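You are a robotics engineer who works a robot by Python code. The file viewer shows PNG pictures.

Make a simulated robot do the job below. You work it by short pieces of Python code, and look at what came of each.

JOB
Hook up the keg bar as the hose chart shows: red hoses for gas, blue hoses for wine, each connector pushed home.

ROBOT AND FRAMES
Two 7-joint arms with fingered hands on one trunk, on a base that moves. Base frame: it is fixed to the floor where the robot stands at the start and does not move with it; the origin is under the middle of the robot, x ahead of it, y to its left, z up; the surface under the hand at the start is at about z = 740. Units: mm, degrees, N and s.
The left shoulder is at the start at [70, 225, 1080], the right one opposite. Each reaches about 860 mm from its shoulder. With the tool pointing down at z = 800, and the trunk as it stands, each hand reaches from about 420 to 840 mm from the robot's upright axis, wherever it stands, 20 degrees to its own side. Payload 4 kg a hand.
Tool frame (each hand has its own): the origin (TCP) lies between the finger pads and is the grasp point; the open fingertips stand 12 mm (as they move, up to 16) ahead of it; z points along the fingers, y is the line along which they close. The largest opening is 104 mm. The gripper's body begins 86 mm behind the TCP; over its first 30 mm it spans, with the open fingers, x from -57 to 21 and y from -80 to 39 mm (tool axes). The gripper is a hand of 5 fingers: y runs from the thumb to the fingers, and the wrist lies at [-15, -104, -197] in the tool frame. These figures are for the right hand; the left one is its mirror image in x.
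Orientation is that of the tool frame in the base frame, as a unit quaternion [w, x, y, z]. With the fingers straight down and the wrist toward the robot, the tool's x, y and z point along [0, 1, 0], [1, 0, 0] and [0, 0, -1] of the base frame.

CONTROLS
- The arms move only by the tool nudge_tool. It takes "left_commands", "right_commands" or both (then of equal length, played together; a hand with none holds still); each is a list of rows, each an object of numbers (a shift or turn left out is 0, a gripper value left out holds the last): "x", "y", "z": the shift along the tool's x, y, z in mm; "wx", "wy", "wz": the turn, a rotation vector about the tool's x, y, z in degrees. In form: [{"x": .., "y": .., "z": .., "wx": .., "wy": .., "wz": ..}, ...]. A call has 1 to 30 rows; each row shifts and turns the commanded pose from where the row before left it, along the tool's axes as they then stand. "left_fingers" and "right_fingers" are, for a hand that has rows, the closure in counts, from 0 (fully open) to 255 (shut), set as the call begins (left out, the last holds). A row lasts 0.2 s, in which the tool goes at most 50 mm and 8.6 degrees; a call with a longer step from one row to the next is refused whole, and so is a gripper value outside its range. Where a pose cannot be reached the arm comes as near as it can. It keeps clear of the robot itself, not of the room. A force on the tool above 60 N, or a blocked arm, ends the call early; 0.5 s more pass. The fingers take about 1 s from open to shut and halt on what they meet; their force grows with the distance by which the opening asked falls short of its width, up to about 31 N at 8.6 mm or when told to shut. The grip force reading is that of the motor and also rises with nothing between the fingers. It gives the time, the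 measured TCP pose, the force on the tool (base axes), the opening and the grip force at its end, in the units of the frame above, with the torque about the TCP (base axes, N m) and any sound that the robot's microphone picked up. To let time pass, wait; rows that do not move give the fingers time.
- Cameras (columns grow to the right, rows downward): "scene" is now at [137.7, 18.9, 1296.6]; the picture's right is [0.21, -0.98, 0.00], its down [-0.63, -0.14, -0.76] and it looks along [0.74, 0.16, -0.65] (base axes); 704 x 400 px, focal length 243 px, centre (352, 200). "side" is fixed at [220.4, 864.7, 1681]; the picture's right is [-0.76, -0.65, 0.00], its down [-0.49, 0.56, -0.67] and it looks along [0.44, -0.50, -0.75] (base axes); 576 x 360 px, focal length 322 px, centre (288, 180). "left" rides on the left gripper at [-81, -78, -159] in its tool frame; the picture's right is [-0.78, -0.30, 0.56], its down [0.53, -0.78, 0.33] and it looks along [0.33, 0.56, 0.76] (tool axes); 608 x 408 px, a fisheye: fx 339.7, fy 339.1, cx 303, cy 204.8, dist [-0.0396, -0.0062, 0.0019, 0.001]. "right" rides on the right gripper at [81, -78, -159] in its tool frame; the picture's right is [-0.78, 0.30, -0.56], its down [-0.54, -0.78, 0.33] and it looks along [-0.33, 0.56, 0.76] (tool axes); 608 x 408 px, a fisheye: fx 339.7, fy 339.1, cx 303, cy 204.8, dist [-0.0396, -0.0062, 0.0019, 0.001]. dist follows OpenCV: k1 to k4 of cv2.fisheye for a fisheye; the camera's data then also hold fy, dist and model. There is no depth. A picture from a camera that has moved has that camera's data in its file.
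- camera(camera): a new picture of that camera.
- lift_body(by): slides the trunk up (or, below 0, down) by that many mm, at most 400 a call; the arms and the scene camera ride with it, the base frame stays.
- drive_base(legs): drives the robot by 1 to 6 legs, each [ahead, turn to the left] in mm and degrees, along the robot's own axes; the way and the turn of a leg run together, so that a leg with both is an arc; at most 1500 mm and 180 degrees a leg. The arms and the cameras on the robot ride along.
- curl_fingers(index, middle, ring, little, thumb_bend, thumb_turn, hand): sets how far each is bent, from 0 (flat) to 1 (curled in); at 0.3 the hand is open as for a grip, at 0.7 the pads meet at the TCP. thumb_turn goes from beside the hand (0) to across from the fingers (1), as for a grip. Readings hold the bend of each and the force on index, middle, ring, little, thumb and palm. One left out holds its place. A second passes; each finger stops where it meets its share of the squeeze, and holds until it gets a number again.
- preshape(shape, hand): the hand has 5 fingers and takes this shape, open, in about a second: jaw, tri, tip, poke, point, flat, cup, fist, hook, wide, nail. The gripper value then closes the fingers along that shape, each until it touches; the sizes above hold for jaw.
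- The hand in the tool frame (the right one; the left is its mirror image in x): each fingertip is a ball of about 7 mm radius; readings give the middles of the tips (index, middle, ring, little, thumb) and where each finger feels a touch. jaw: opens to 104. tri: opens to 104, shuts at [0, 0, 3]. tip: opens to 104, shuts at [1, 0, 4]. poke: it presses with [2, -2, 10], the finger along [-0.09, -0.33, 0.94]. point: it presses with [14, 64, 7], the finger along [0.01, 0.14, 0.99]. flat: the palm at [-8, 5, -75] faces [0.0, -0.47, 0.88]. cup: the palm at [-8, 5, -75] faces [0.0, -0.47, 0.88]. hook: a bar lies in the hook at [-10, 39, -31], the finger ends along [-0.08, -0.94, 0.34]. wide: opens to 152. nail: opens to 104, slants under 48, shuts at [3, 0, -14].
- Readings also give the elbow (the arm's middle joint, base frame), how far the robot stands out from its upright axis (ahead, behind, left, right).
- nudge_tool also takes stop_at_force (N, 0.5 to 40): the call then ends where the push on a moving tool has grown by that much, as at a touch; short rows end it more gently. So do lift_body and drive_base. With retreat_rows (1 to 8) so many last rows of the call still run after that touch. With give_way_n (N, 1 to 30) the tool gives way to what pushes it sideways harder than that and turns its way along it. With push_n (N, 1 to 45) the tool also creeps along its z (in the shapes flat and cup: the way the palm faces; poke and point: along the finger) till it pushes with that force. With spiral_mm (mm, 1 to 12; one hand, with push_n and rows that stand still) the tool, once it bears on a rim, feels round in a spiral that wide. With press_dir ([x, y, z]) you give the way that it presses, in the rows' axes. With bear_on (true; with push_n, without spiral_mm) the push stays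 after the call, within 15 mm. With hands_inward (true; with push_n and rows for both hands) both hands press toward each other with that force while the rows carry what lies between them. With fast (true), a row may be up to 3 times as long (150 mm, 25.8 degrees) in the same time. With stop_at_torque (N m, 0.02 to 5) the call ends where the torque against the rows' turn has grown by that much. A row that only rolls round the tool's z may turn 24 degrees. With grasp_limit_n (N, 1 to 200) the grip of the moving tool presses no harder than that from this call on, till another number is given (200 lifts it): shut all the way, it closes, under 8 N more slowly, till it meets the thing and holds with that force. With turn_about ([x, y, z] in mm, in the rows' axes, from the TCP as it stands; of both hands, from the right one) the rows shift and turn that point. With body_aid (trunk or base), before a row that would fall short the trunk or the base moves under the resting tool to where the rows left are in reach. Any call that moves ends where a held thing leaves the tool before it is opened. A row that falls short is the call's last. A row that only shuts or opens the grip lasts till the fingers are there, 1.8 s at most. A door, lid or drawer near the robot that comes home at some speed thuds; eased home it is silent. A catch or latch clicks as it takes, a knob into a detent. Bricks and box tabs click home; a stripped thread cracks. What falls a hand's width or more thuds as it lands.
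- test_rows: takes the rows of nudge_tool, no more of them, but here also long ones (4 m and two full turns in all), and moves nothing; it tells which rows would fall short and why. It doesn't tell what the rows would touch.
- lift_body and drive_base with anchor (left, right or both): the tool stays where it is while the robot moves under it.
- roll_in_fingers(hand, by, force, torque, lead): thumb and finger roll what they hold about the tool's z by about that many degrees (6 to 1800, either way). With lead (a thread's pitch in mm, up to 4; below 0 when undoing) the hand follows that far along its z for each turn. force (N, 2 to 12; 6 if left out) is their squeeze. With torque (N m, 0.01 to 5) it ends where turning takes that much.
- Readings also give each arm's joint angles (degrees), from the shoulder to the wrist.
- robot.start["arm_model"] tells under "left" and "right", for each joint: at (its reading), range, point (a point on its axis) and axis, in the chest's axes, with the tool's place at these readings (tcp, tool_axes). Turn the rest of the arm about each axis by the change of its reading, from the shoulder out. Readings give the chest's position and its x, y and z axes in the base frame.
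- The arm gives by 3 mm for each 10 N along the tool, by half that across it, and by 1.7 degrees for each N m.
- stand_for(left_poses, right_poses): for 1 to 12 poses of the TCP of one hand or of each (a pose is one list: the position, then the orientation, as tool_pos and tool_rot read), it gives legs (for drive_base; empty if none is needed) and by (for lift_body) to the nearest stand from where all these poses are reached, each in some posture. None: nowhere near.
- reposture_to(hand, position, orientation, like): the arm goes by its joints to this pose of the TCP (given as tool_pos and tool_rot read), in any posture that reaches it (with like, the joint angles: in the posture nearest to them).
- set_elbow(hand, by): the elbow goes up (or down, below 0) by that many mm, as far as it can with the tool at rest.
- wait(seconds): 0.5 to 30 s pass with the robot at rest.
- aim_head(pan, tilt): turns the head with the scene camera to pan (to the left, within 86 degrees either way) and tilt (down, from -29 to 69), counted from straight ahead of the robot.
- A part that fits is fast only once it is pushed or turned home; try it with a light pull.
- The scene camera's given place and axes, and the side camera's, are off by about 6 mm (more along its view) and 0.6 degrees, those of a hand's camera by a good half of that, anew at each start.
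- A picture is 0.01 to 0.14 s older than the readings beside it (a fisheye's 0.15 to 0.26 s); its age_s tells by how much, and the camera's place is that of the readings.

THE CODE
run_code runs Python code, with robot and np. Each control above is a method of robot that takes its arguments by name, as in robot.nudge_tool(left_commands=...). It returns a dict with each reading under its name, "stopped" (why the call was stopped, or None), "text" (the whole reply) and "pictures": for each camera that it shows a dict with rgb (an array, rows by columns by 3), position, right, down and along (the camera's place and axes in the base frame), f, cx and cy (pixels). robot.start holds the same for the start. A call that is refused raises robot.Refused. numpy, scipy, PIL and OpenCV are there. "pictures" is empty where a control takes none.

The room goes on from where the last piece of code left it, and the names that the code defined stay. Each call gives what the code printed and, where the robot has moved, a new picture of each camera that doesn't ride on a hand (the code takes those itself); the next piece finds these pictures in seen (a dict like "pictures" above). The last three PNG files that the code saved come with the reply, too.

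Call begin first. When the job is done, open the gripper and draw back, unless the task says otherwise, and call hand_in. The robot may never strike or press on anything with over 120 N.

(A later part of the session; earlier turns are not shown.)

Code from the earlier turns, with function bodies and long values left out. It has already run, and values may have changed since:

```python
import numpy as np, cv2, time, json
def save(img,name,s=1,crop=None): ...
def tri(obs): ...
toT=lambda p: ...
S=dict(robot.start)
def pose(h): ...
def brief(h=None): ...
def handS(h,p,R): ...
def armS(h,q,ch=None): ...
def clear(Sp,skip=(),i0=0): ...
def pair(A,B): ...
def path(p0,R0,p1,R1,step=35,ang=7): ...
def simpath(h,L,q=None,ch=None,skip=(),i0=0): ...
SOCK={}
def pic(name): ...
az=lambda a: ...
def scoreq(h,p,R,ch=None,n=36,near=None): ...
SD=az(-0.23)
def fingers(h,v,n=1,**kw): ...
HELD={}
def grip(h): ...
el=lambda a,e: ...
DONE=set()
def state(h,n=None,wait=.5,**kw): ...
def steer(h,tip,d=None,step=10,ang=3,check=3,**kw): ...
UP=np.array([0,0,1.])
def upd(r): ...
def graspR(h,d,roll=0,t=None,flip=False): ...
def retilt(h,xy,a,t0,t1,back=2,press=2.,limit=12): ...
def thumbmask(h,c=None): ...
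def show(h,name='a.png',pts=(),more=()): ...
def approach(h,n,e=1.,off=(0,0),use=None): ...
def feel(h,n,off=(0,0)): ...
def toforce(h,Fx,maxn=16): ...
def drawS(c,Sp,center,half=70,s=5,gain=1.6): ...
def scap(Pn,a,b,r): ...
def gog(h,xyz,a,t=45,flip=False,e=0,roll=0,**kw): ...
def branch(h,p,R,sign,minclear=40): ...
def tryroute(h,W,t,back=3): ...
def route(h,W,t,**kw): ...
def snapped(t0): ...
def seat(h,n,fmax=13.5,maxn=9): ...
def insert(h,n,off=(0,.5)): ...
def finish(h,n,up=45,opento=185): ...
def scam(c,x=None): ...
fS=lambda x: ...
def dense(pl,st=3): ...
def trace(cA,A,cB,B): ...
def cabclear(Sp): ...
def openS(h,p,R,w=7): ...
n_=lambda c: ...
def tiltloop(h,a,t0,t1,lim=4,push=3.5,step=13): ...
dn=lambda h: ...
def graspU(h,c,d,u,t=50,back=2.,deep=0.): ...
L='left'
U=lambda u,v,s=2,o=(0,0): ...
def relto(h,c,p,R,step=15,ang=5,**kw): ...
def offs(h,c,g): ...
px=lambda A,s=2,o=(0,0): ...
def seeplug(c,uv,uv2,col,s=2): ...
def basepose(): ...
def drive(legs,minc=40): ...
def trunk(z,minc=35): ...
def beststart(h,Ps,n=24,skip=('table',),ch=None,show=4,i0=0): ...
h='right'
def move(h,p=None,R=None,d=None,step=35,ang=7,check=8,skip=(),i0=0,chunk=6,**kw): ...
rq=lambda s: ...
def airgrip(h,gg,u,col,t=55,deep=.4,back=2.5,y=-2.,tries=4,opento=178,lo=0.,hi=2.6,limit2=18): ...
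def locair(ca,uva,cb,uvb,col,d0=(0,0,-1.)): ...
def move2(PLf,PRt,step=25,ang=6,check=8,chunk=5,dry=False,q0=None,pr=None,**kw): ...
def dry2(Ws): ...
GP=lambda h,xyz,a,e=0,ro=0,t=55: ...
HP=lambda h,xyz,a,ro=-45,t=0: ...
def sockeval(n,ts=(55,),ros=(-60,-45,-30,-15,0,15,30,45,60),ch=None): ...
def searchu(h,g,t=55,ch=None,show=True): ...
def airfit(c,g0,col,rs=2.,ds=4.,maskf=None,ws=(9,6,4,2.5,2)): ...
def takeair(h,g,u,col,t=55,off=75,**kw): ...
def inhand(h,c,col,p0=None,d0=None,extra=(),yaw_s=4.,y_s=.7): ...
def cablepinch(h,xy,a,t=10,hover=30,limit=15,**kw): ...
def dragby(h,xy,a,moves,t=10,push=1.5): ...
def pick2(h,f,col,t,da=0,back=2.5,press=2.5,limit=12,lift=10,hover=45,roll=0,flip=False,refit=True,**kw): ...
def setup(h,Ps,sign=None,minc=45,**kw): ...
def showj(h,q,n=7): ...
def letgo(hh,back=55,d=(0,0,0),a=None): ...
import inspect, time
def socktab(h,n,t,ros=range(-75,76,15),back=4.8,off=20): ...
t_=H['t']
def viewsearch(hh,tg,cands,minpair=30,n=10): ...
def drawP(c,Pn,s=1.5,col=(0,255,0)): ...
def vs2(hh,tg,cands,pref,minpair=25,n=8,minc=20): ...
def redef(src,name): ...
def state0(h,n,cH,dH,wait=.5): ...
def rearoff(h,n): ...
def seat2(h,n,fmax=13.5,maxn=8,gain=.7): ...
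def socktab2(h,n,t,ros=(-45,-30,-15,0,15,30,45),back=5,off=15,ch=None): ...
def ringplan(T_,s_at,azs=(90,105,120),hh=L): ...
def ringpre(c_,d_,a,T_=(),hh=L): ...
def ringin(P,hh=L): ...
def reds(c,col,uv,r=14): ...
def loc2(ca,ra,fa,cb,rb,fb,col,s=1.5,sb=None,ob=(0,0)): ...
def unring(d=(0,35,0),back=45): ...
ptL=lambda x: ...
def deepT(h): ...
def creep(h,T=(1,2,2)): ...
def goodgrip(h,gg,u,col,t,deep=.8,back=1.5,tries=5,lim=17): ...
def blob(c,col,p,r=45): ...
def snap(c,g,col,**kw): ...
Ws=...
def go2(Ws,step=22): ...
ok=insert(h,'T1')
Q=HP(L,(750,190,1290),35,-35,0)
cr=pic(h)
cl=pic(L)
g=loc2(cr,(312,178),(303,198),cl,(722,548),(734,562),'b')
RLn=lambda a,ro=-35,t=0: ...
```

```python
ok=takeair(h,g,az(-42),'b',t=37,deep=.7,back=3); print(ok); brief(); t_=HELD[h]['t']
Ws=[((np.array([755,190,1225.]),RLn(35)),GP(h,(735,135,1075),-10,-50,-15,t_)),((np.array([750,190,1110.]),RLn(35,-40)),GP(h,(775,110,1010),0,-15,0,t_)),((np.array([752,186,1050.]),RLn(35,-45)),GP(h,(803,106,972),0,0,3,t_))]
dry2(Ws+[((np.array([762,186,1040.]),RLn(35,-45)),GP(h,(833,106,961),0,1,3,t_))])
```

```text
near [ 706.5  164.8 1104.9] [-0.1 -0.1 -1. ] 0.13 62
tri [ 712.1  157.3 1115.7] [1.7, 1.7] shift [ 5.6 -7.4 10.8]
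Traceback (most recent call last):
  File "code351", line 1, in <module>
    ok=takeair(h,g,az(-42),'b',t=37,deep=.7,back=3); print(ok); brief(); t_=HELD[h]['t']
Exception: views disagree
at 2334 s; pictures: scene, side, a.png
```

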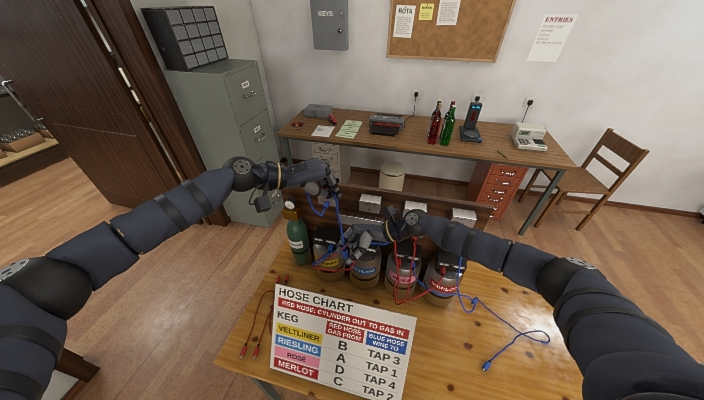

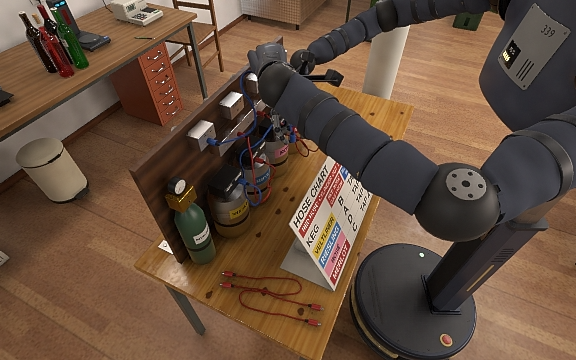

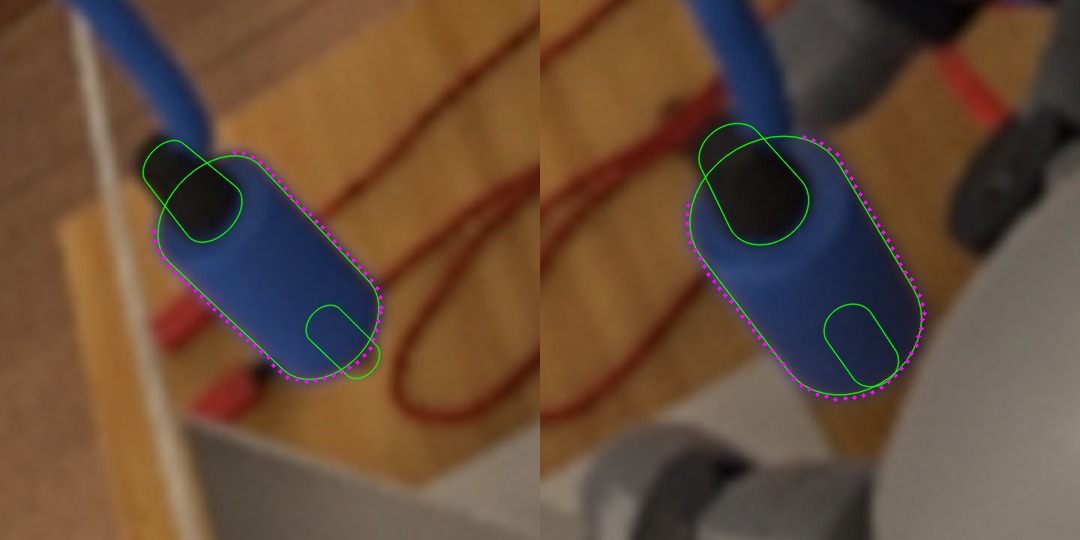

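```python
upd(robot.wait(seconds=8)); c1=pic(h); cl=pic(L); p0=np.array([709,163,1109.]); u1=blob(c1,'b',p0); u2=blob(cl,'b',p0); p,e=tri([(c1,*u1),(cl,*u2)]); print(p,e)
g=airfit(c1,(p,g[1]),'b',rs=3,ds=15); print(g[:3])
ok=goodgrip(h,g[:2],az(-42),'b',37,deep=.7,back=3); print(ok); brief(); t_=HELD[h]['t']
Ws=[((np.array([755,190,1225.]),RLn(35)),GP(h,(735,135,1075),-10,-50,-15,t_)),((np.array([750,190,1110.]),RLn(35,-40)),GP(h,(775,110,1010),0,-15,0,t_)),((np.array([752,186,1050.]),RLn(35,-45)),GP(h,(803,106,972),0,0,3,t_))]
dry2(Ws+[((np.array([762,186,1040.]),RLn(35,-45)),GP(h,(833,106,961),0,1,3,t_))])
```

```text
[ 713.   165.2 1100.7] [0.9, 0.9]
(array([ 713.9,  168.1, 1102.5]), array([-0. , -0.1, -1. ]), 0.2410458261877171)
   0.23 67 {'t': 35.8, 'yaw': 1.8, 'ahead': 3.4, 'deep': 5.7, 'y': 5.4}
   0.2 67 {'t': 35.5, 'yaw': 2.1, 'ahead': 3.5, 'deep': 0.5, 'y': -0.3}
inhand n 37 rms 0.16 b 0.28 t 35.3 yaw 3.6 ahead -0.3 deep 5.0 az -74.6 el -87.8 gap 12.6
right t 2350.2 gap 12.6 [10.3, 0.1, 0.0, 0.1, 10.3, 0.0] tips [[2.8, 12.5, 4.2], [-8.3, -2.3, -59.7], [-0.2, -11.0, 2.0]] touch [[1.2, 7.9, 2.7], None, None, None, [0.1, -5.9, 1.3]]
   refused 4.25
   0.28 69 {'t': 34.1, 'yaw': 2.7, 'ahead': 0.6, 'deep': 2.8, 'y': -3.6}
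   0.21 68 {'t': 34.1, 'yaw': 2.6, 'ahead': 1.4, 'deep': 1.5, 'y': -1.4}
   0.24 68 {'t': 34.2, 'yaw': 2.9, 'ahead': 1.7, 'deep': 0.7, 'y': -2.4}
inhand n 38 rms 0.17 b 0.14 t 34.3 yaw 2.8 ahead 1.5 deep 2.3 az -78.6 el -86.5 gap 12.3
right t 2360.9 gap 12.3 [10.5, 0.0, 0.0, 0.0, 10.6, 0.0] tips [[2.4, 10.4, 4.3], [-7.7, -3.1, -58.9], [1.4, -14.1, 1.7]] touch [[1.4, 7.0, 2.6], None, None, None, [1.5, -8.5, 2.5]]
   refused 1.24
   0.2 69 {'t': 34.4, 'yaw': 2.9, 'ahead': 1.1, 'deep': 1.0, 'y': -2.6}
   0.22 69 {'t': 34.6, 'yaw': 2.7, 'ahead': 2.0, 'deep': -0.1, 'y': -1.7}
inhand n 36 rms 0.18 b 0.17 t 34.6 yaw 3.5 ahead 2.2 deep 0.9 az -71.2 el -87.1 gap 9.1
right t 2370.5 gap 9.1 [10.7, 0.1, 0.0, 0.1, 10.6, 0.0] tips [[2.0, 7.8, 4.1], [-8.0, -2.9, -58.2], [0.8, -16.2, 2.6]] touch [[1.5, 5.2, 3.0], None, None, None, [1.0, -11.6, 4.0]]
   creep [(-0.71, np.float64(0.5), np.float64(2.3), 7.5, 15.2, 39), (-1.38, np.float64(-0.4), np.float64(3.9), 6.5, 15.4, 34), (-1.65, np.float64(-0.6), np.float64(4.5), 6.5, 15.4, 34)]
   d0 0.12 drift -0.94
   0.2 68 {'t': 34.3, 'yaw': 2.8, 'ahead': 1.0, 'deep': 1.2, 'y': -1.8}
   0.2 69 {'t': 34.4, 'yaw': 2.7, 'ahead': 2.1, 'deep': -0.4, 'y': -2.0}
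inhand n 33 rms 0.16 b 0.16 t 33.1 yaw 0.9 ahead 3.3 deep -1.6 az -86.3 el -84.3 gap 11.3
right t 2385.0 gap 11.3 [10.6, 0.0, 0.1, 0.0, 10.5, 0.1] tips [[0.7, 11.1, 4.2], [-8.3, -3.3, -57.6], [-0.1, -13.2, 3.4]] touch [[1.7, 7.3, 5.5], None, None, None, [1.9, -8.2, 4.0]]
   refused -1.74
   0.19 67 {'t': 34.0, 'yaw': 2.5, 'ahead': 3.7, 'deep': -1.1, 'y': -0.7}
   0.22 68 {'t': 33.9, 'yaw': 2.9, 'ahead': 3.4, 'deep': 0.6, 'y': -2.3}
inhand n 33 rms 0.11 b 0.18 t 34.9 yaw 4.9 ahead 3.1 deep 1.3 az -41.7 el -87.7 gap 12.3
right t 2394.4 gap 12.3 [10.7, 0.0, 0.0, 0.0, 10.7, 0.0] tips [[2.4, 9.8, 4.3], [-9.1, -1.8, -58.6], [-0.9, -14.8, 3.5]] touch [[1.2, 6.0, 2.6], None, None, None, [1.2, -9.6, 2.8]]
   creep [(-0.27, np.float64(1.2), np.float64(4.3), 9.6, 14.5, 35), (-0.04, np.float64(1.0), np.float64(4.1), 10.1, 16.3, 33), (-0.37, np.float64(0.9), np.float64(4.6), 8.9, 15.0, 34)]
   d0 0.85 drift -0.10
False
left p [ 751.1  191.1 1291.6] F [ 0.6 -0.1 -0.1] gap 0.1 ff [0.1, 0.1, 0.0, 0.0, 0.1, 0.1] q [76, 26, -77, 78, 130, -36, -57] el [ 361.  474. 1380.]
right p [ 717.3  165.4 1113.2] F [ 0.2 -0.6  0.1] gap 8.9 ff [15.0, 0.0, 0.1, 0.0, 15.0, 0.0] q [53, 40, -70, 78, 116, -41, 3] el [ 604. -268. 1295.]
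True (88.2, 'plugs', 16, 'right') pair 61 {'left': 34, 'right': 50} {'left': [69, 24, -76, 73, 130, -37, -66], 'right': [58, 45, -77, 88, 90, -33, -11]} dist 156
True (66.9, 'plugs', 7, 'right') pair 39 {'left': 28, 'right': 56} {'left': [52, 18, -66, 59, 136, -42, -90], 'right': [58, 42, -87, 88, 54, -31, -15]} dist 127
True (22.6, 'plugs', 2, 'right') pair 32 {'left': 24, 'right': 57} {'left': [47, 9, -59, 41, 140, -52, -108], 'right': [48, 38, -81, 83, 23, -29, -5]} dist 119
True (6.7, 'plugs', 2, 'right') pair 32 {'left': 23, 'right': 58} {'left': [49, 5, -58, 31, 141, -56, -111], 'right': [50, 35, -83, 75, 26, -24, -8]} dist 129
at 2400 s; pictures: scene, side, a.png
```

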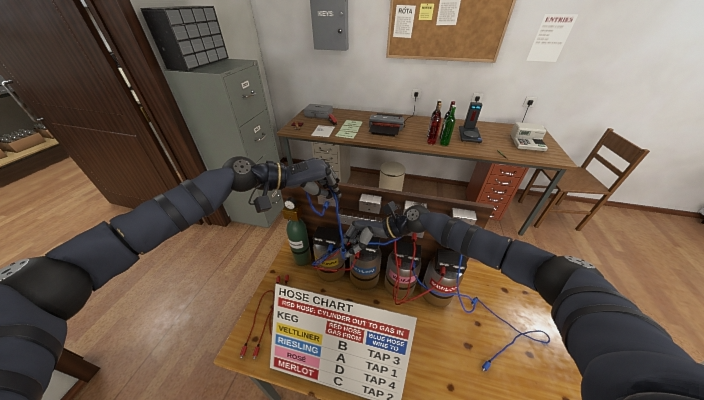

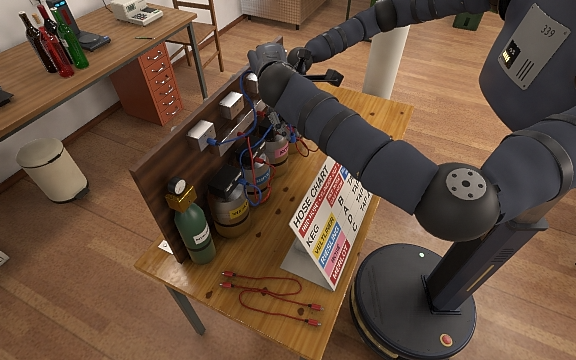

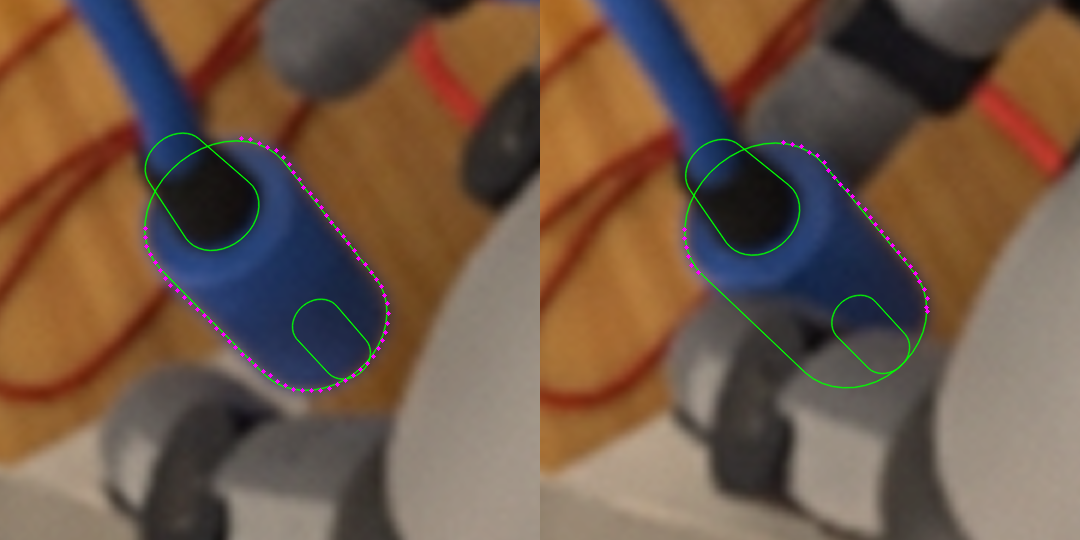

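```python
import inspect
o=creep(h,(1,1)); show(h); 
dry2(Ws)
for a_,b_ in Ws: print(np.round(a_[0]),np.round(b_[0]))
print(pose(L)[0],pose(h)[0])
```

```text
creep [(-0.44, np.float64(0.4), np.float64(4.6), 8.9, 15.2, 33), (0.17, np.float64(0.7), np.float64(4.5), 8.9, 15.4, 34)]
True (88.1, 'plugs', 16, 'right') pair 61 {'left': 34, 'right': 50} {'left': [69, 24, -76, 73, 130, -37, -66], 'right': [58, 45, -77, 88, 90, -33, -11]} dist 156
True (66.9, 'plugs', 7, 'right') pair 39 {'left': 28, 'right': 56} {'left': [52, 18, -66, 59, 136, -42, -90], 'right': [58, 42, -87, 88, 54, -31, -15]} dist 127
True (22.6, 'plugs', 2, 'right') pair 32 {'left': 24, 'right': 57} {'left': [47, 9, -59, 41, 140, -52, -108], 'right': [48, 38, -81, 83, 23, -29, -5]} dist 119
[ 755.  190. 1225.] [ 734.  134. 1081.]
[ 750.  190. 1110.] [ 771.  110. 1014.]
[ 752.  186. 1050.] [798. 106. 975.]
[ 751.1  191.1 1291.5] [ 717.3  165.5 1113.3]
at 2402 s; pictures: scene, side, a.png
```

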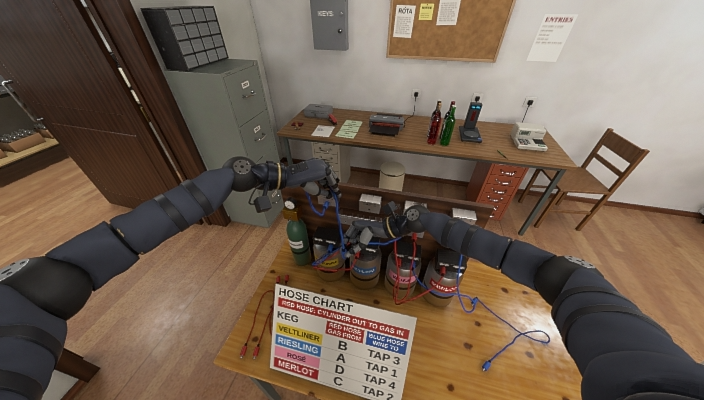

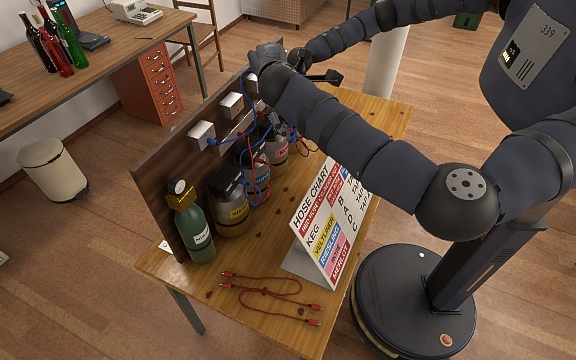

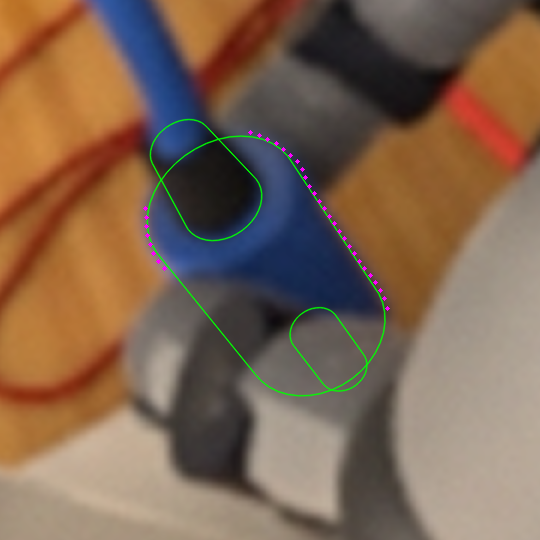

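```python
go2(Ws); H=state(h,'W2'); show(h,pts=[SOCK['W2']]); print(toT(S['left_force']))
```

```text
L [ 755.  189. 1224.] [68, 23, -74, 72, 129, -38, -65] 0.1 R [ 735.  133. 1080.] [59, 45, -79, 88, 91, -32, -10] 9.4
inhand n 32 rms 0.12 b 0.03 t 35.7 yaw 11.9 ahead 1.4 deep 1.8 az 5.6 el -45.4 gap 9.4
   deepT 1.78 [-0.4 -0.1 -0.5] 15.9
L [ 749.  192. 1110.] [52, 18, -66, 59, 135, -42, -90] 0.1 R [ 770.  111. 1014.] [58, 41, -87, 88, 53, -31, -14] 8.8
inhand n 34 rms 0.12 b 0.30 t 34.6 yaw -0.4 ahead 4.1 deep -0.1 az -0.5 el -13.3 gap 8.8
   deepT -0.96 [-0.1  1.  -0.7] 15.5
L [ 752.  186. 1051.] [46, 8, -57, 40, 139, -52, -107] 0.1 R [799. 107. 976.] [48, 38, -81, 83, 23, -29, -6] 8.8
inhand n 35 rms 0.14 b 0.25 t 32.8 yaw -0.4 ahead 5.3 deep 0.6 az -0.1 el 3.5 gap 8.8
   deepT -0.69 [-0.4  0.2 -0.8] 15.6
inhand n 33 rms 0.18 b 0.33 t 33.2 yaw -0.3 ahead 5.6 deep 0.6 az -0.1 el 3.0 gap 8.8
   tip-sock: along -19.0 left -1.6 up 13.3 reloc [0.2 0.3 0.5] ['B', 'G1'] F [-0.3  0.3  0.8] ff 15.7
[0.4 0.2 0.4]
at 2409 s; pictures: scene, side, a.png
```

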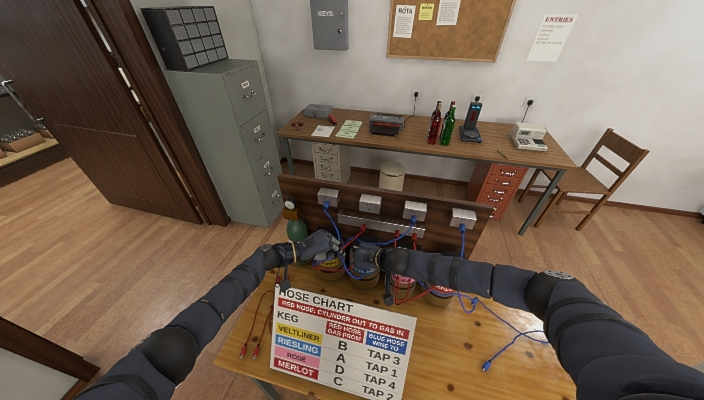

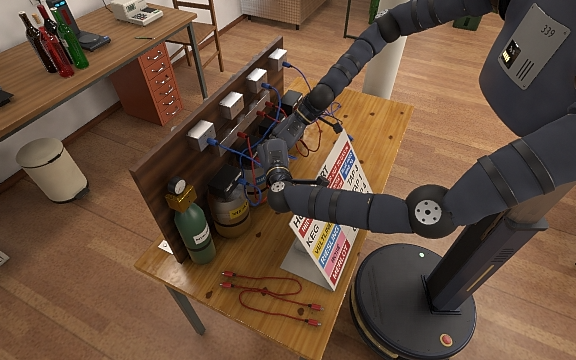

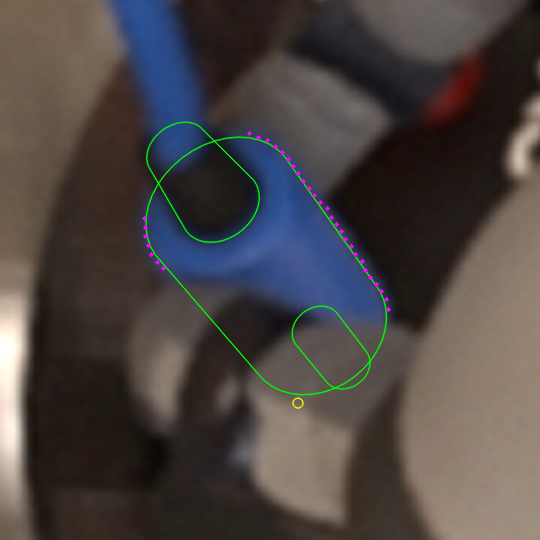

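```python
p_,R_=pose(L); r=move(L,p_+[8,0,-8],R_,step=10,check=None,stop_at_force=3); print(r['stopped'])
H=state(h,'W2'); c=H['cam']; cl=pic(L)
save(np.hstack([c['rgb'],cl['rgb']]),'b.png')
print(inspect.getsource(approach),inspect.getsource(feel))
```

```text
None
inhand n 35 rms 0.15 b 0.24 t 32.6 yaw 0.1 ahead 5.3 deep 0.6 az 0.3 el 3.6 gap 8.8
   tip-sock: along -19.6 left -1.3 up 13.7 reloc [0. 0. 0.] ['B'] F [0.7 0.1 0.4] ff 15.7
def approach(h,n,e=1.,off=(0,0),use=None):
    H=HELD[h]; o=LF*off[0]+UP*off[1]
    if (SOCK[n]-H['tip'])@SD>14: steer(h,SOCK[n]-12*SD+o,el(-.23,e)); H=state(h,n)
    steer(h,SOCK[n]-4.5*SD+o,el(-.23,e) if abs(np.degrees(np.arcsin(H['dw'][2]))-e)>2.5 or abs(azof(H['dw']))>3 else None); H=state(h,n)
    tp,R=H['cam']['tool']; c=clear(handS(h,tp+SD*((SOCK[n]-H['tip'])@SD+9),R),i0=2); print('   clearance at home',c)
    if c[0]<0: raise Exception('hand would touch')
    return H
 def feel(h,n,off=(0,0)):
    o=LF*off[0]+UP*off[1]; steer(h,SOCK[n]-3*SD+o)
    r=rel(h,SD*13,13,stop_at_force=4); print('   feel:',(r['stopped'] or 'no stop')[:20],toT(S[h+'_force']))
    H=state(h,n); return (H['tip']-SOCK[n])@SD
at 2411 s; pictures: scene, side, b.png
```

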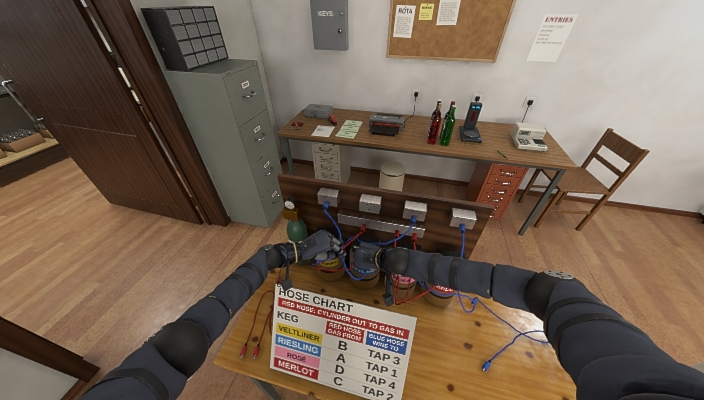

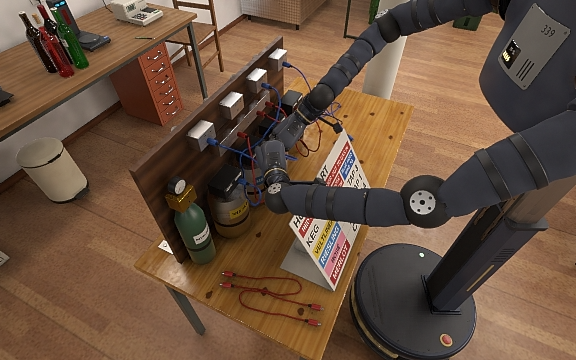

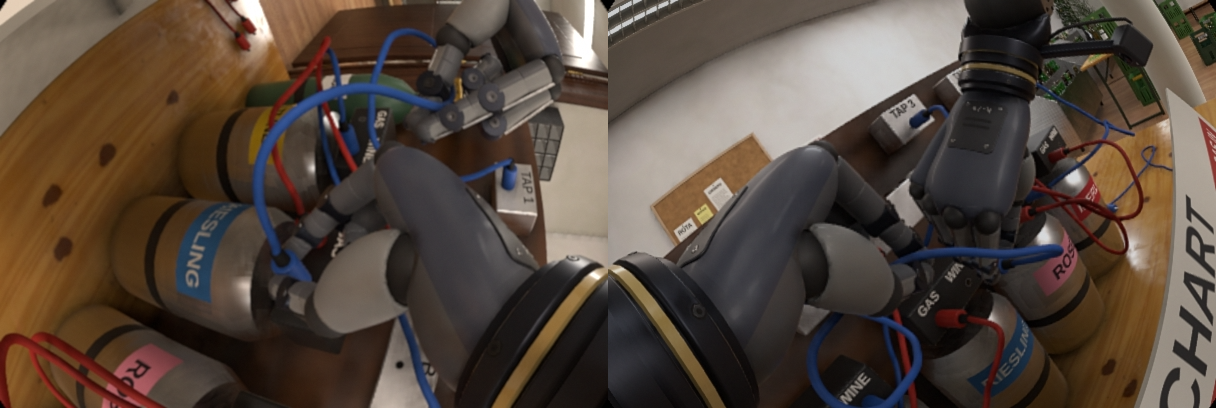

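```python
steer(h,SOCK['W2']-13*SD+UP*2,el(-.23,1),check=1); H=state(h,'W2'); show(h,pts=[SOCK['W2']])
tp,R=H['cam']['tool']; print(clear(handS(h,tp+SD*((SOCK['W2']-H['tip'])@SD+9),R),i0=2), tp, R.round(2))
```

```text
inhand n 33 rms 0.14 b 0.22 t 33.0 yaw 0.4 ahead 5.2 deep 0.7 az 0.1 el 0.8 gap 8.8
   tip-sock: along -13.1 left 0.2 up 1.9 reloc [ 0.1 -0.5  0.5] ['B'] F [0.7 0.7 1.4] ff 15.7
(6.7, 'plugs', 2) [805.4 108.3 966.1] [[-0.8  0.   0.6]
 [-0.   1.  -0. ]
 [-0.6 -0.  -0.8]]
at 2412 s; pictures: scene, side, a.png
```

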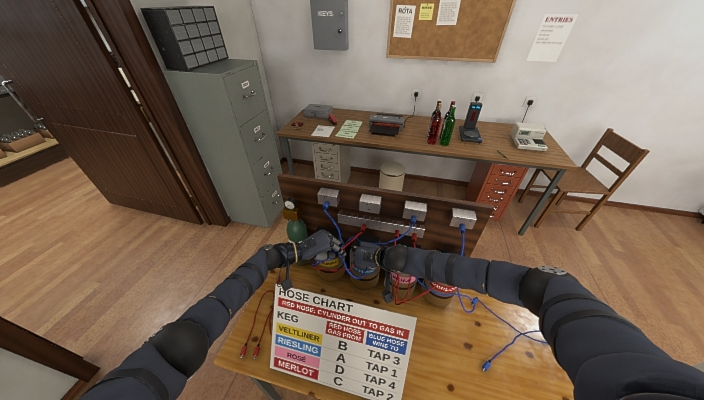

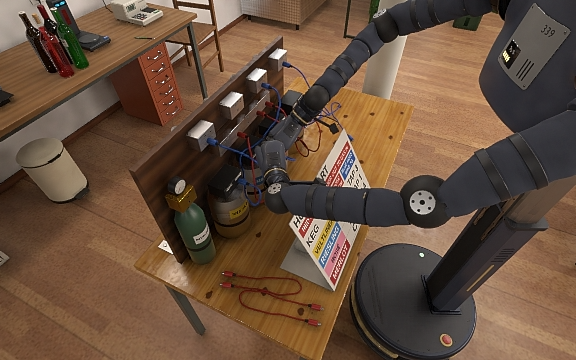

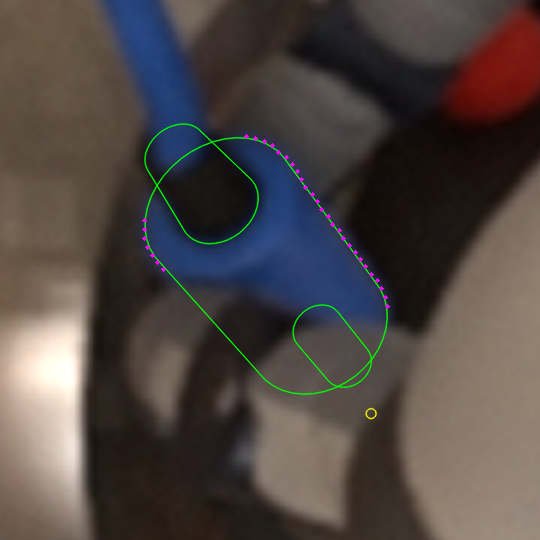

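```python
ok=insert(h,'W2')
```

```text
inhand n 33 rms 0.15 b 0.20 t 33.8 yaw 1.0 ahead 5.1 deep 0.7 az 0.6 el -0.0 gap 8.8
   tip-sock: along -3.7 left 0.7 up -0.6 reloc [0.  0.  0.7] ['B'] F [ 0.3 -0.2 -1. ] ff 15.7
   clearance at home (5.2, 'plugs', 2)
   feel: stopped in row 12 (r [-2.3 -0.5  0. ]
relocate: too few 0
inhand n 33 rms 0.19 b 0.21 t 32.4 yaw 2.0 ahead 4.7 deep 0.7 az 1.7 el 1.3 gap 8.8
   tip-sock: along 3.7 left 0.6 up -1.0 reloc [0. 0. 0.] None F [-1.8  0.4  0. ] ff 16.1
   rear left -1.6 up -1.3 depth 3.8 fw 3.5
inhand n 35 rms 0.25 b 0.10 t 34.4 yaw 0.2 ahead 2.9 deep 1.1 az 0.0 el -0.7 gap 8.7
   tip-sock: along 2.3 left 0.7 up -0.0 reloc [ 0.2 -1.2  0.2] ['B'] F [-5.9 -0.8  0.3] ff 16.2
   rear left -0.5 up 0.9 depth 2.3 fw 3.5
inhand n 35 rms 0.26 b 0.15 t 33.1 yaw -1.1 ahead 2.2 deep 0.9 az -1.3 el 0.6 gap 8.7
   tip-sock: along 3.4 left 0.8 up 0.1 reloc [-0.   0.2  0.2] ['B'] F [-7.8 -0.   0.7] ff 16.5
   rear left 0.4 up 0.3 depth 3.4 fw 3.0
inhand n 40 rms 0.37 b -0.11 t 33.7 yaw -0.6 ahead 1.2 deep 2.0 az -0.8 el 0.1 gap 8.7
   tip-sock: along 3.4 left 1.1 up 0.2 reloc [ 0.2 -0.9  0.7] ['B'] F [-11.8   0.    0.3] ff 16.9
   rear left 0.3 up 0.6 depth 3.4 fw 1.4
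relocate: too few 0
inhand n 40 rms 0.30 b 0.02 t 30.5 yaw -3.6 ahead 1.3 deep 2.1 az -3.6 el 3.1 gap 8.7
   tip-sock: along 3.7 left 1.0 up 0.1 reloc [0. 0. 0.] None F [-12.5   0.2   1.1] ff 17.1
   rear left 1.9 up -1.3 depth 3.8 fw 1.4
  >> 2422.9 ['heard: snap']
relocate: too few 0
inhand n 37 rms 0.25 b 0.12 t 35.8 yaw 0.0 ahead 1.5 deep 1.7 az -0.1 el -2.2 gap 8.7
   tip-sock: along 7.6 left 1.3 up -0.7 reloc [0. 0. 0.] None F [-9.4  1.7 -0.4] ff 17.6
snapped True
at 2423 s; pictures: scene, side, a.png
```

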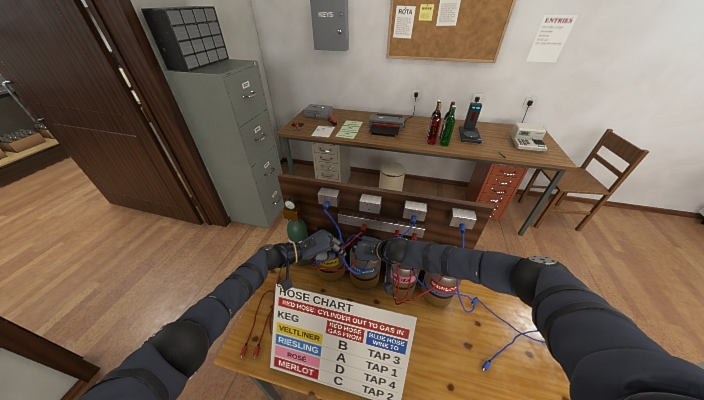

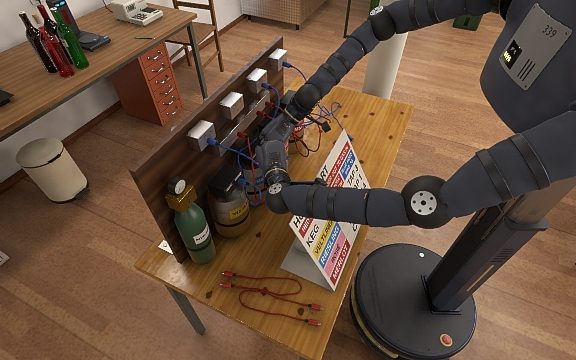

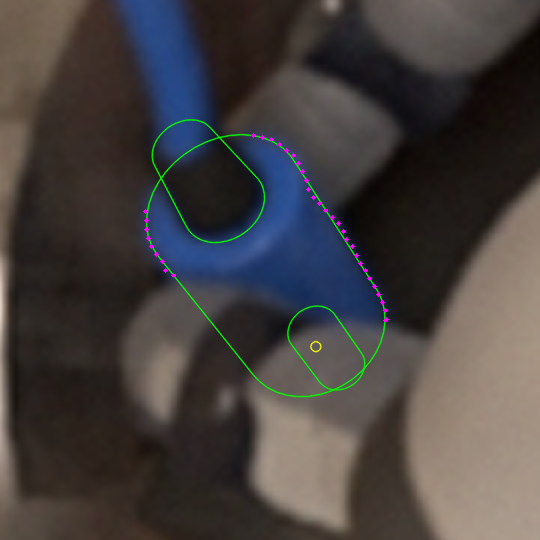

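```python
finish(h,'W2',up=40,opento=205); print(DONE); c=pic(h); cl=pic(L); save(np.hstack([c['rgb'],cl['rgb']]),'b.png'); print(pose(h)[0],pose(L)[0])
```

```text
relocate: too few 0
inhand n 31 rms 0.19 b 0.27 t 33.2 yaw 0.9 ahead 4.2 deep 1.0 az 0.6 el 0.7 gap 8.8
   tip-sock: along 9.1 left 0.3 up 0.0 reloc [0. 0. 0.] None F [2.9 1.  0.5] ff 16.1
pull test [2.1 0.1 0.1] 9.1
{'G3', 'T1', 'T4', 'G4', 'W2', 'C', 'T3', 'G2', 'W1', 'W3', 'D', 'A'}
[ 801.4  111.3 1002. ] [ 759.1  186.9 1041.8]
at 2437 s; pictures: scene, side, b.png
```

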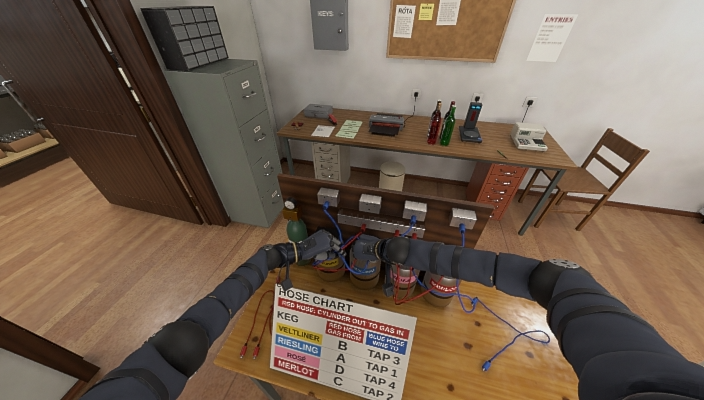

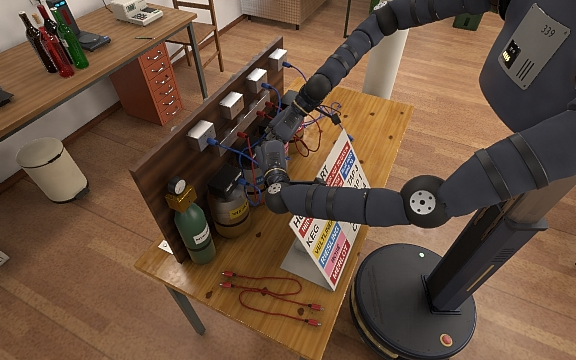

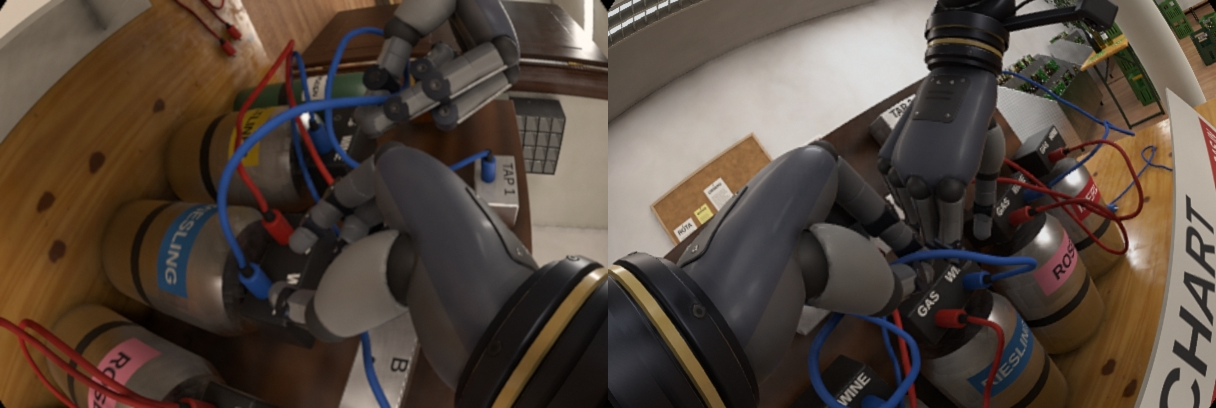

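```python
p_,R_=pose(h); r=move(h,p_+[-10,-10,70],R_,step=20,stop_at_force=3,check=None); print(r['stopped'])
p_,R_=pose(h); r=move(h,p_+[-60,-40,70],R_,step=25,stop_at_force=3); print(r['stopped'])
c=pic(h); cl=pic(L); save(np.hstack([c['rgb'],cl['rgb']]),'b.png'); print(pose(h)[0],pose(L)[0])
```

```text
None
None
[ 732.9   59.4 1142.1] [ 759.   187.  1041.9]
        print(n,t,ro,min(clear(A,i0=2),clear(A2,i0=2)),'cab',k,cc[k][0],cc[k][1]%20,'score',round(scoreq(h,*P,n=18,ch=ch)[0]))

at 2444 s; pictures: scene, side, b.png
```

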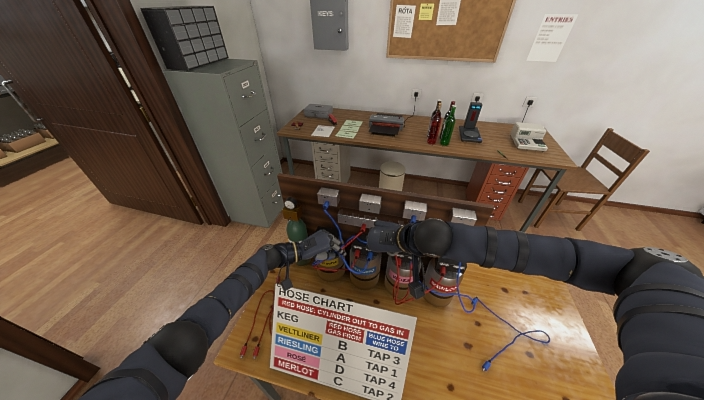

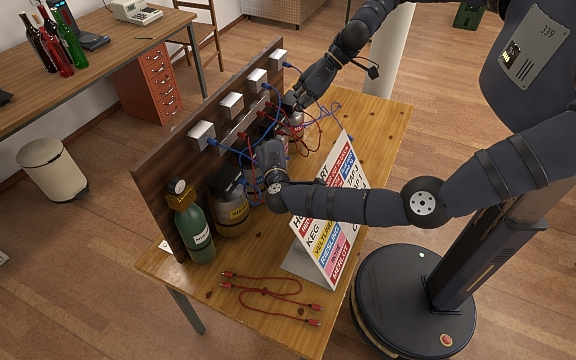

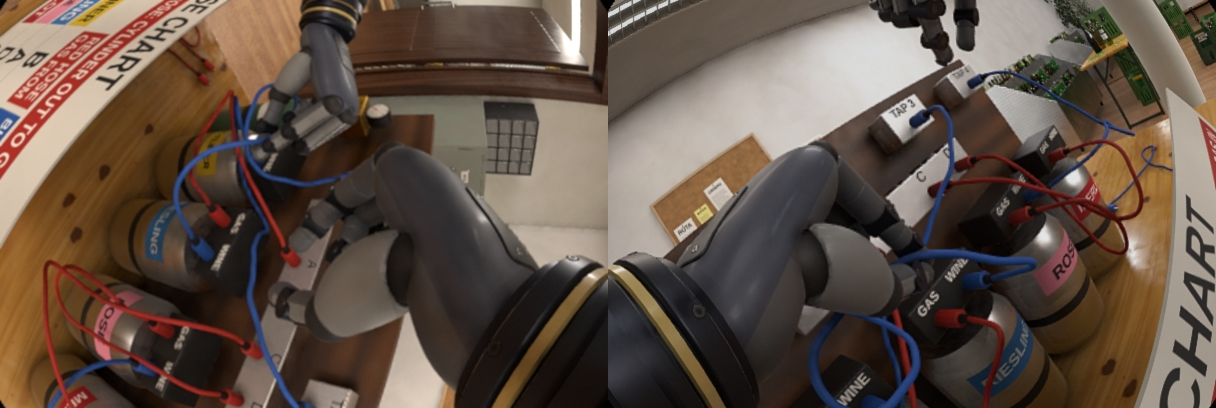

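```python
p_,R_=pose(L); print(R_.round(2))
for xyz in [(759,187,1042),(740,180,1010),(730,170,990),(720,150,1000),(730,170,960)]:
    A=openS(L,np.array(xyz,float),R_,w=20); s=simpath(L,path(p_,R_,np.array(xyz,float),R_))
    print(xyz,clear(A),cabclear(A),s['ok'],s['clear'],s['margin'])
cs=scam(pic('scene')); 
im=cv2.resize(np.ascontiguousarray(cs['rgb'][180:320,260:500]).astype(np.uint8),None,fx=5,fy=5,interpolation=cv2.INTER_CUBIC); save(im,'a.png')
sd=pic('side'); im=cv2.resize(np.ascontiguousarray(sd['rgb'][60:240,150:370]).astype(np.uint8),None,fx=5,fy=5,interpolation=cv2.INTER_CUBIC); save(im,'b.png')
```

```text
[[ 0.8  0.4  0.4]
 [ 0.6 -0.6 -0.6]
 [ 0.   0.7 -0.7]]
(759, 187, 1042) (55.8, 'chart', 17) {'b3': (250, 0), 'r3': (186, 0), 'b1': (62, 10), 'r4': (153, 0), 'r2': (54, 10)} True (55.8, 'chart', 17) 25
(740, 180, 1010) (22.4, 'chart', 16) {'b3': (233, 0), 'r3': (165, 0), 'b1': (60, 10), 'r4': (148, 0), 'r2': (38, 10)} True (22.5, 'chart', 16) 25
(730, 170, 990) (0.6, 'chart', 16) {'b3': (219, 0), 'r3': (148, 0), 'b1': (66, 13), 'r4': (140, 0), 'r2': (42, 10)} True (0.7, 'chart', 16) 24
(720, 150, 1000) (9.8, 'chart', 16) {'b3': (203, 0), 'r3': (134, 0), 'b1': (83, 13), 'r4': (128, 0), 'r2': (60, 1)} True (9.9, 'chart', 16) 26
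(730, 170, 960) (-27.9, 'chart', 16) {'b3': (215, 0), 'r3': (140, 0), 'b1': (43, 13), 'r4': (139, 0), 'r2': (35, 0)} False (-23.1, 'chart', 16) 16
at 2444 s; pictures: a.png, b.png
```

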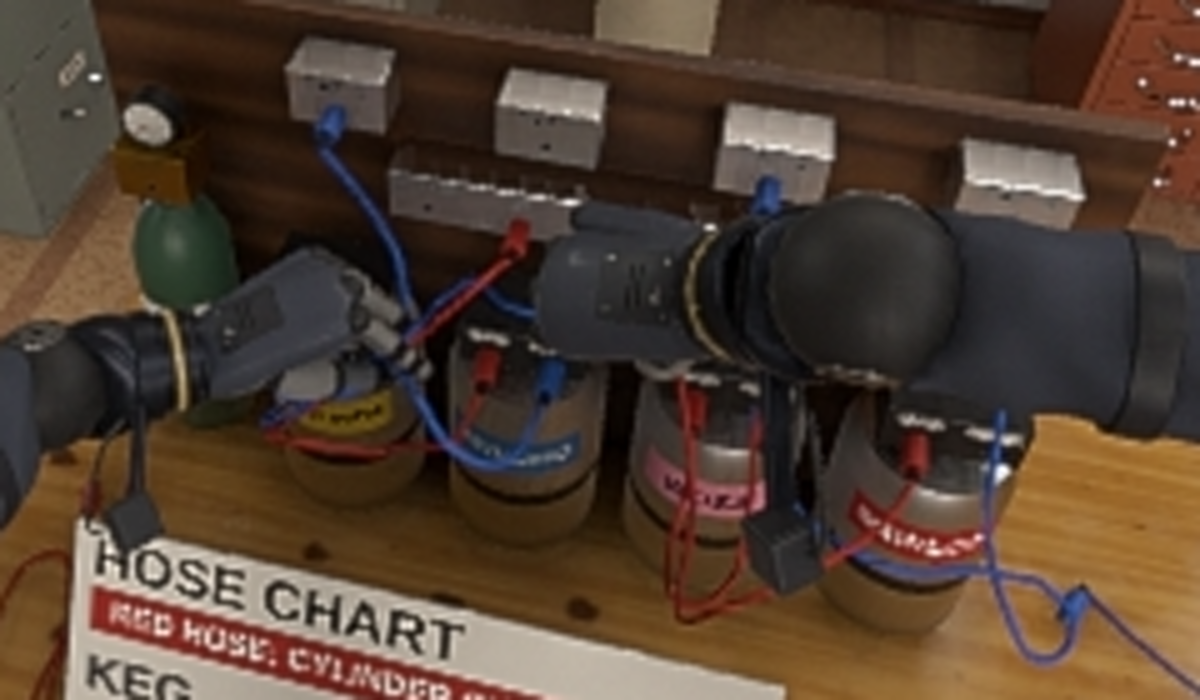

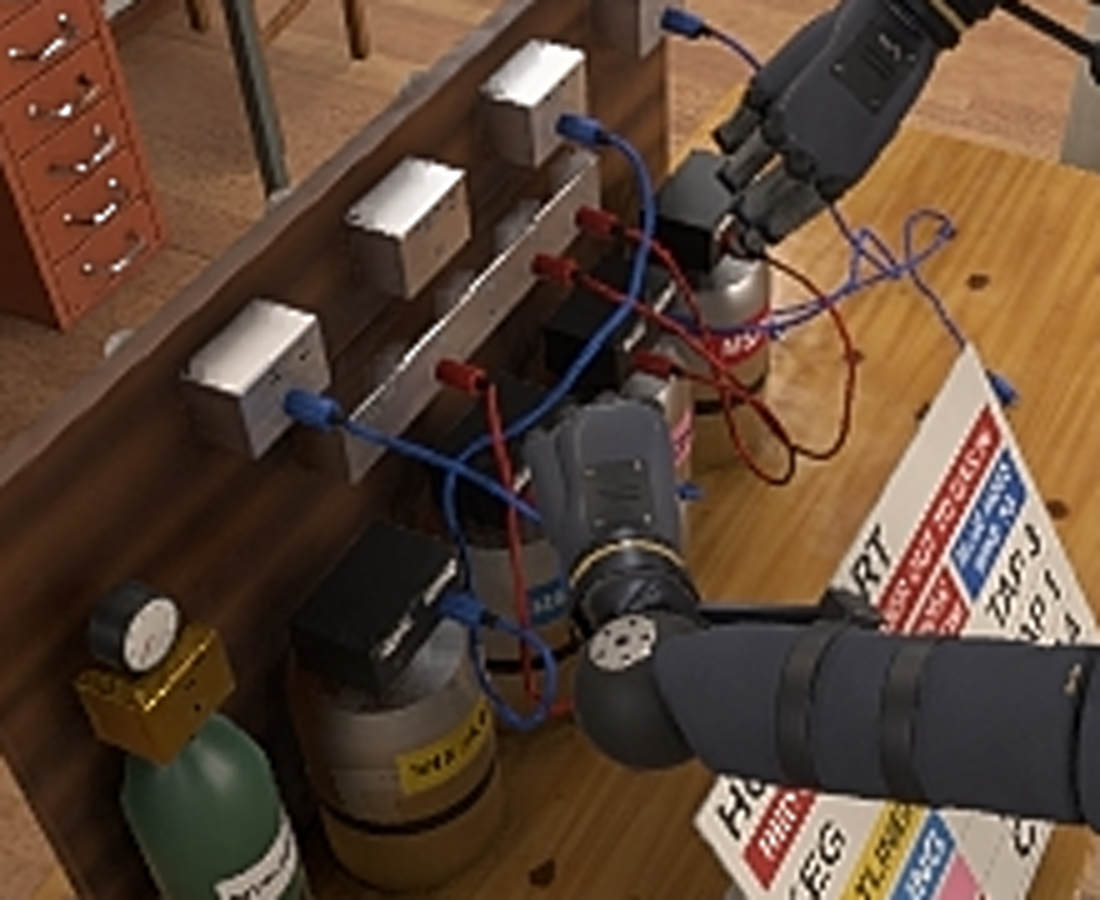

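```python
p_,R_=pose(L); r=move(L,p_+[0,0,-15],R_,step=10,stop_at_force=3); print(r['stopped'],toT(S['left_force']))
fingers(L,110,4); upd(robot.wait(seconds=1)); cl=pic(L); c=pic(h); save(np.hstack([c['rgb'],cl['rgb']]),'b.png')
```

```text
None [-0.   0.6  0.1]
at 2448 s; pictures: scene, side, b.png
```

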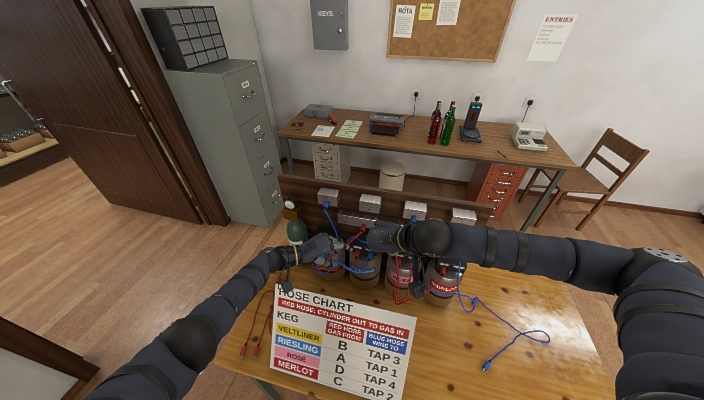

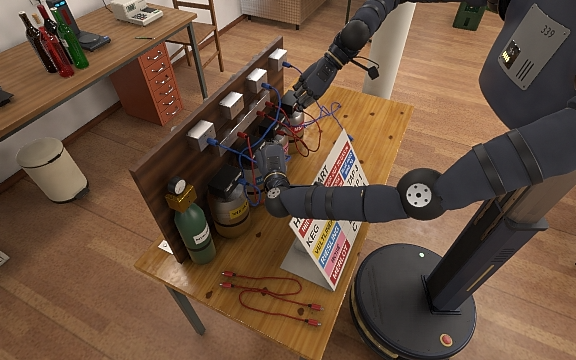

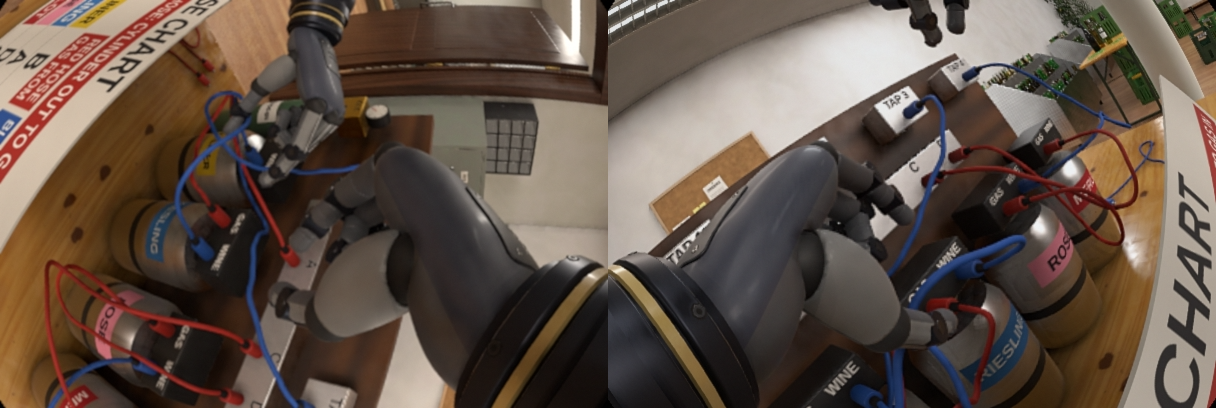

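```python
p_,R_=pose(L); r=move(L,p_-R_[:,2]*50+[0,0,5],R_,step=15,stop_at_force=3,check=None); print(r['stopped'],toT(S['left_force']))
p_,R_=pose(L); r=move(L,p_+[-20,30,60],R_,step=20,stop_at_force=3); print(r['stopped'],toT(S['left_force']))
upd(robot.wait(seconds=2))
cl=pic(L); c=pic(h); save(np.hstack([c['rgb'],cl['rgb']]),'b.png')
cs=scam(pic('scene')); 
im=cv2.resize(np.ascontiguousarray(cs['rgb'][180:320,260:500]).astype(np.uint8),None,fx=5,fy=5,interpolation=cv2.INTER_CUBIC); save(im,'a.png')
sd=pic('side'); im=cv2.resize(np.ascontiguousarray(sd['rgb'][60:240,150:370]).astype(np.uint8),None,fx=5,fy=5,interpolation=cv2.INTER_CUBIC); save(im,'c.png')
```

```text
None [ 0.1 -0.7  0.2]
None [-0.9 -0.8  0.2]
at 2456 s; pictures: scene, side, b.png, a.png, c.png
```

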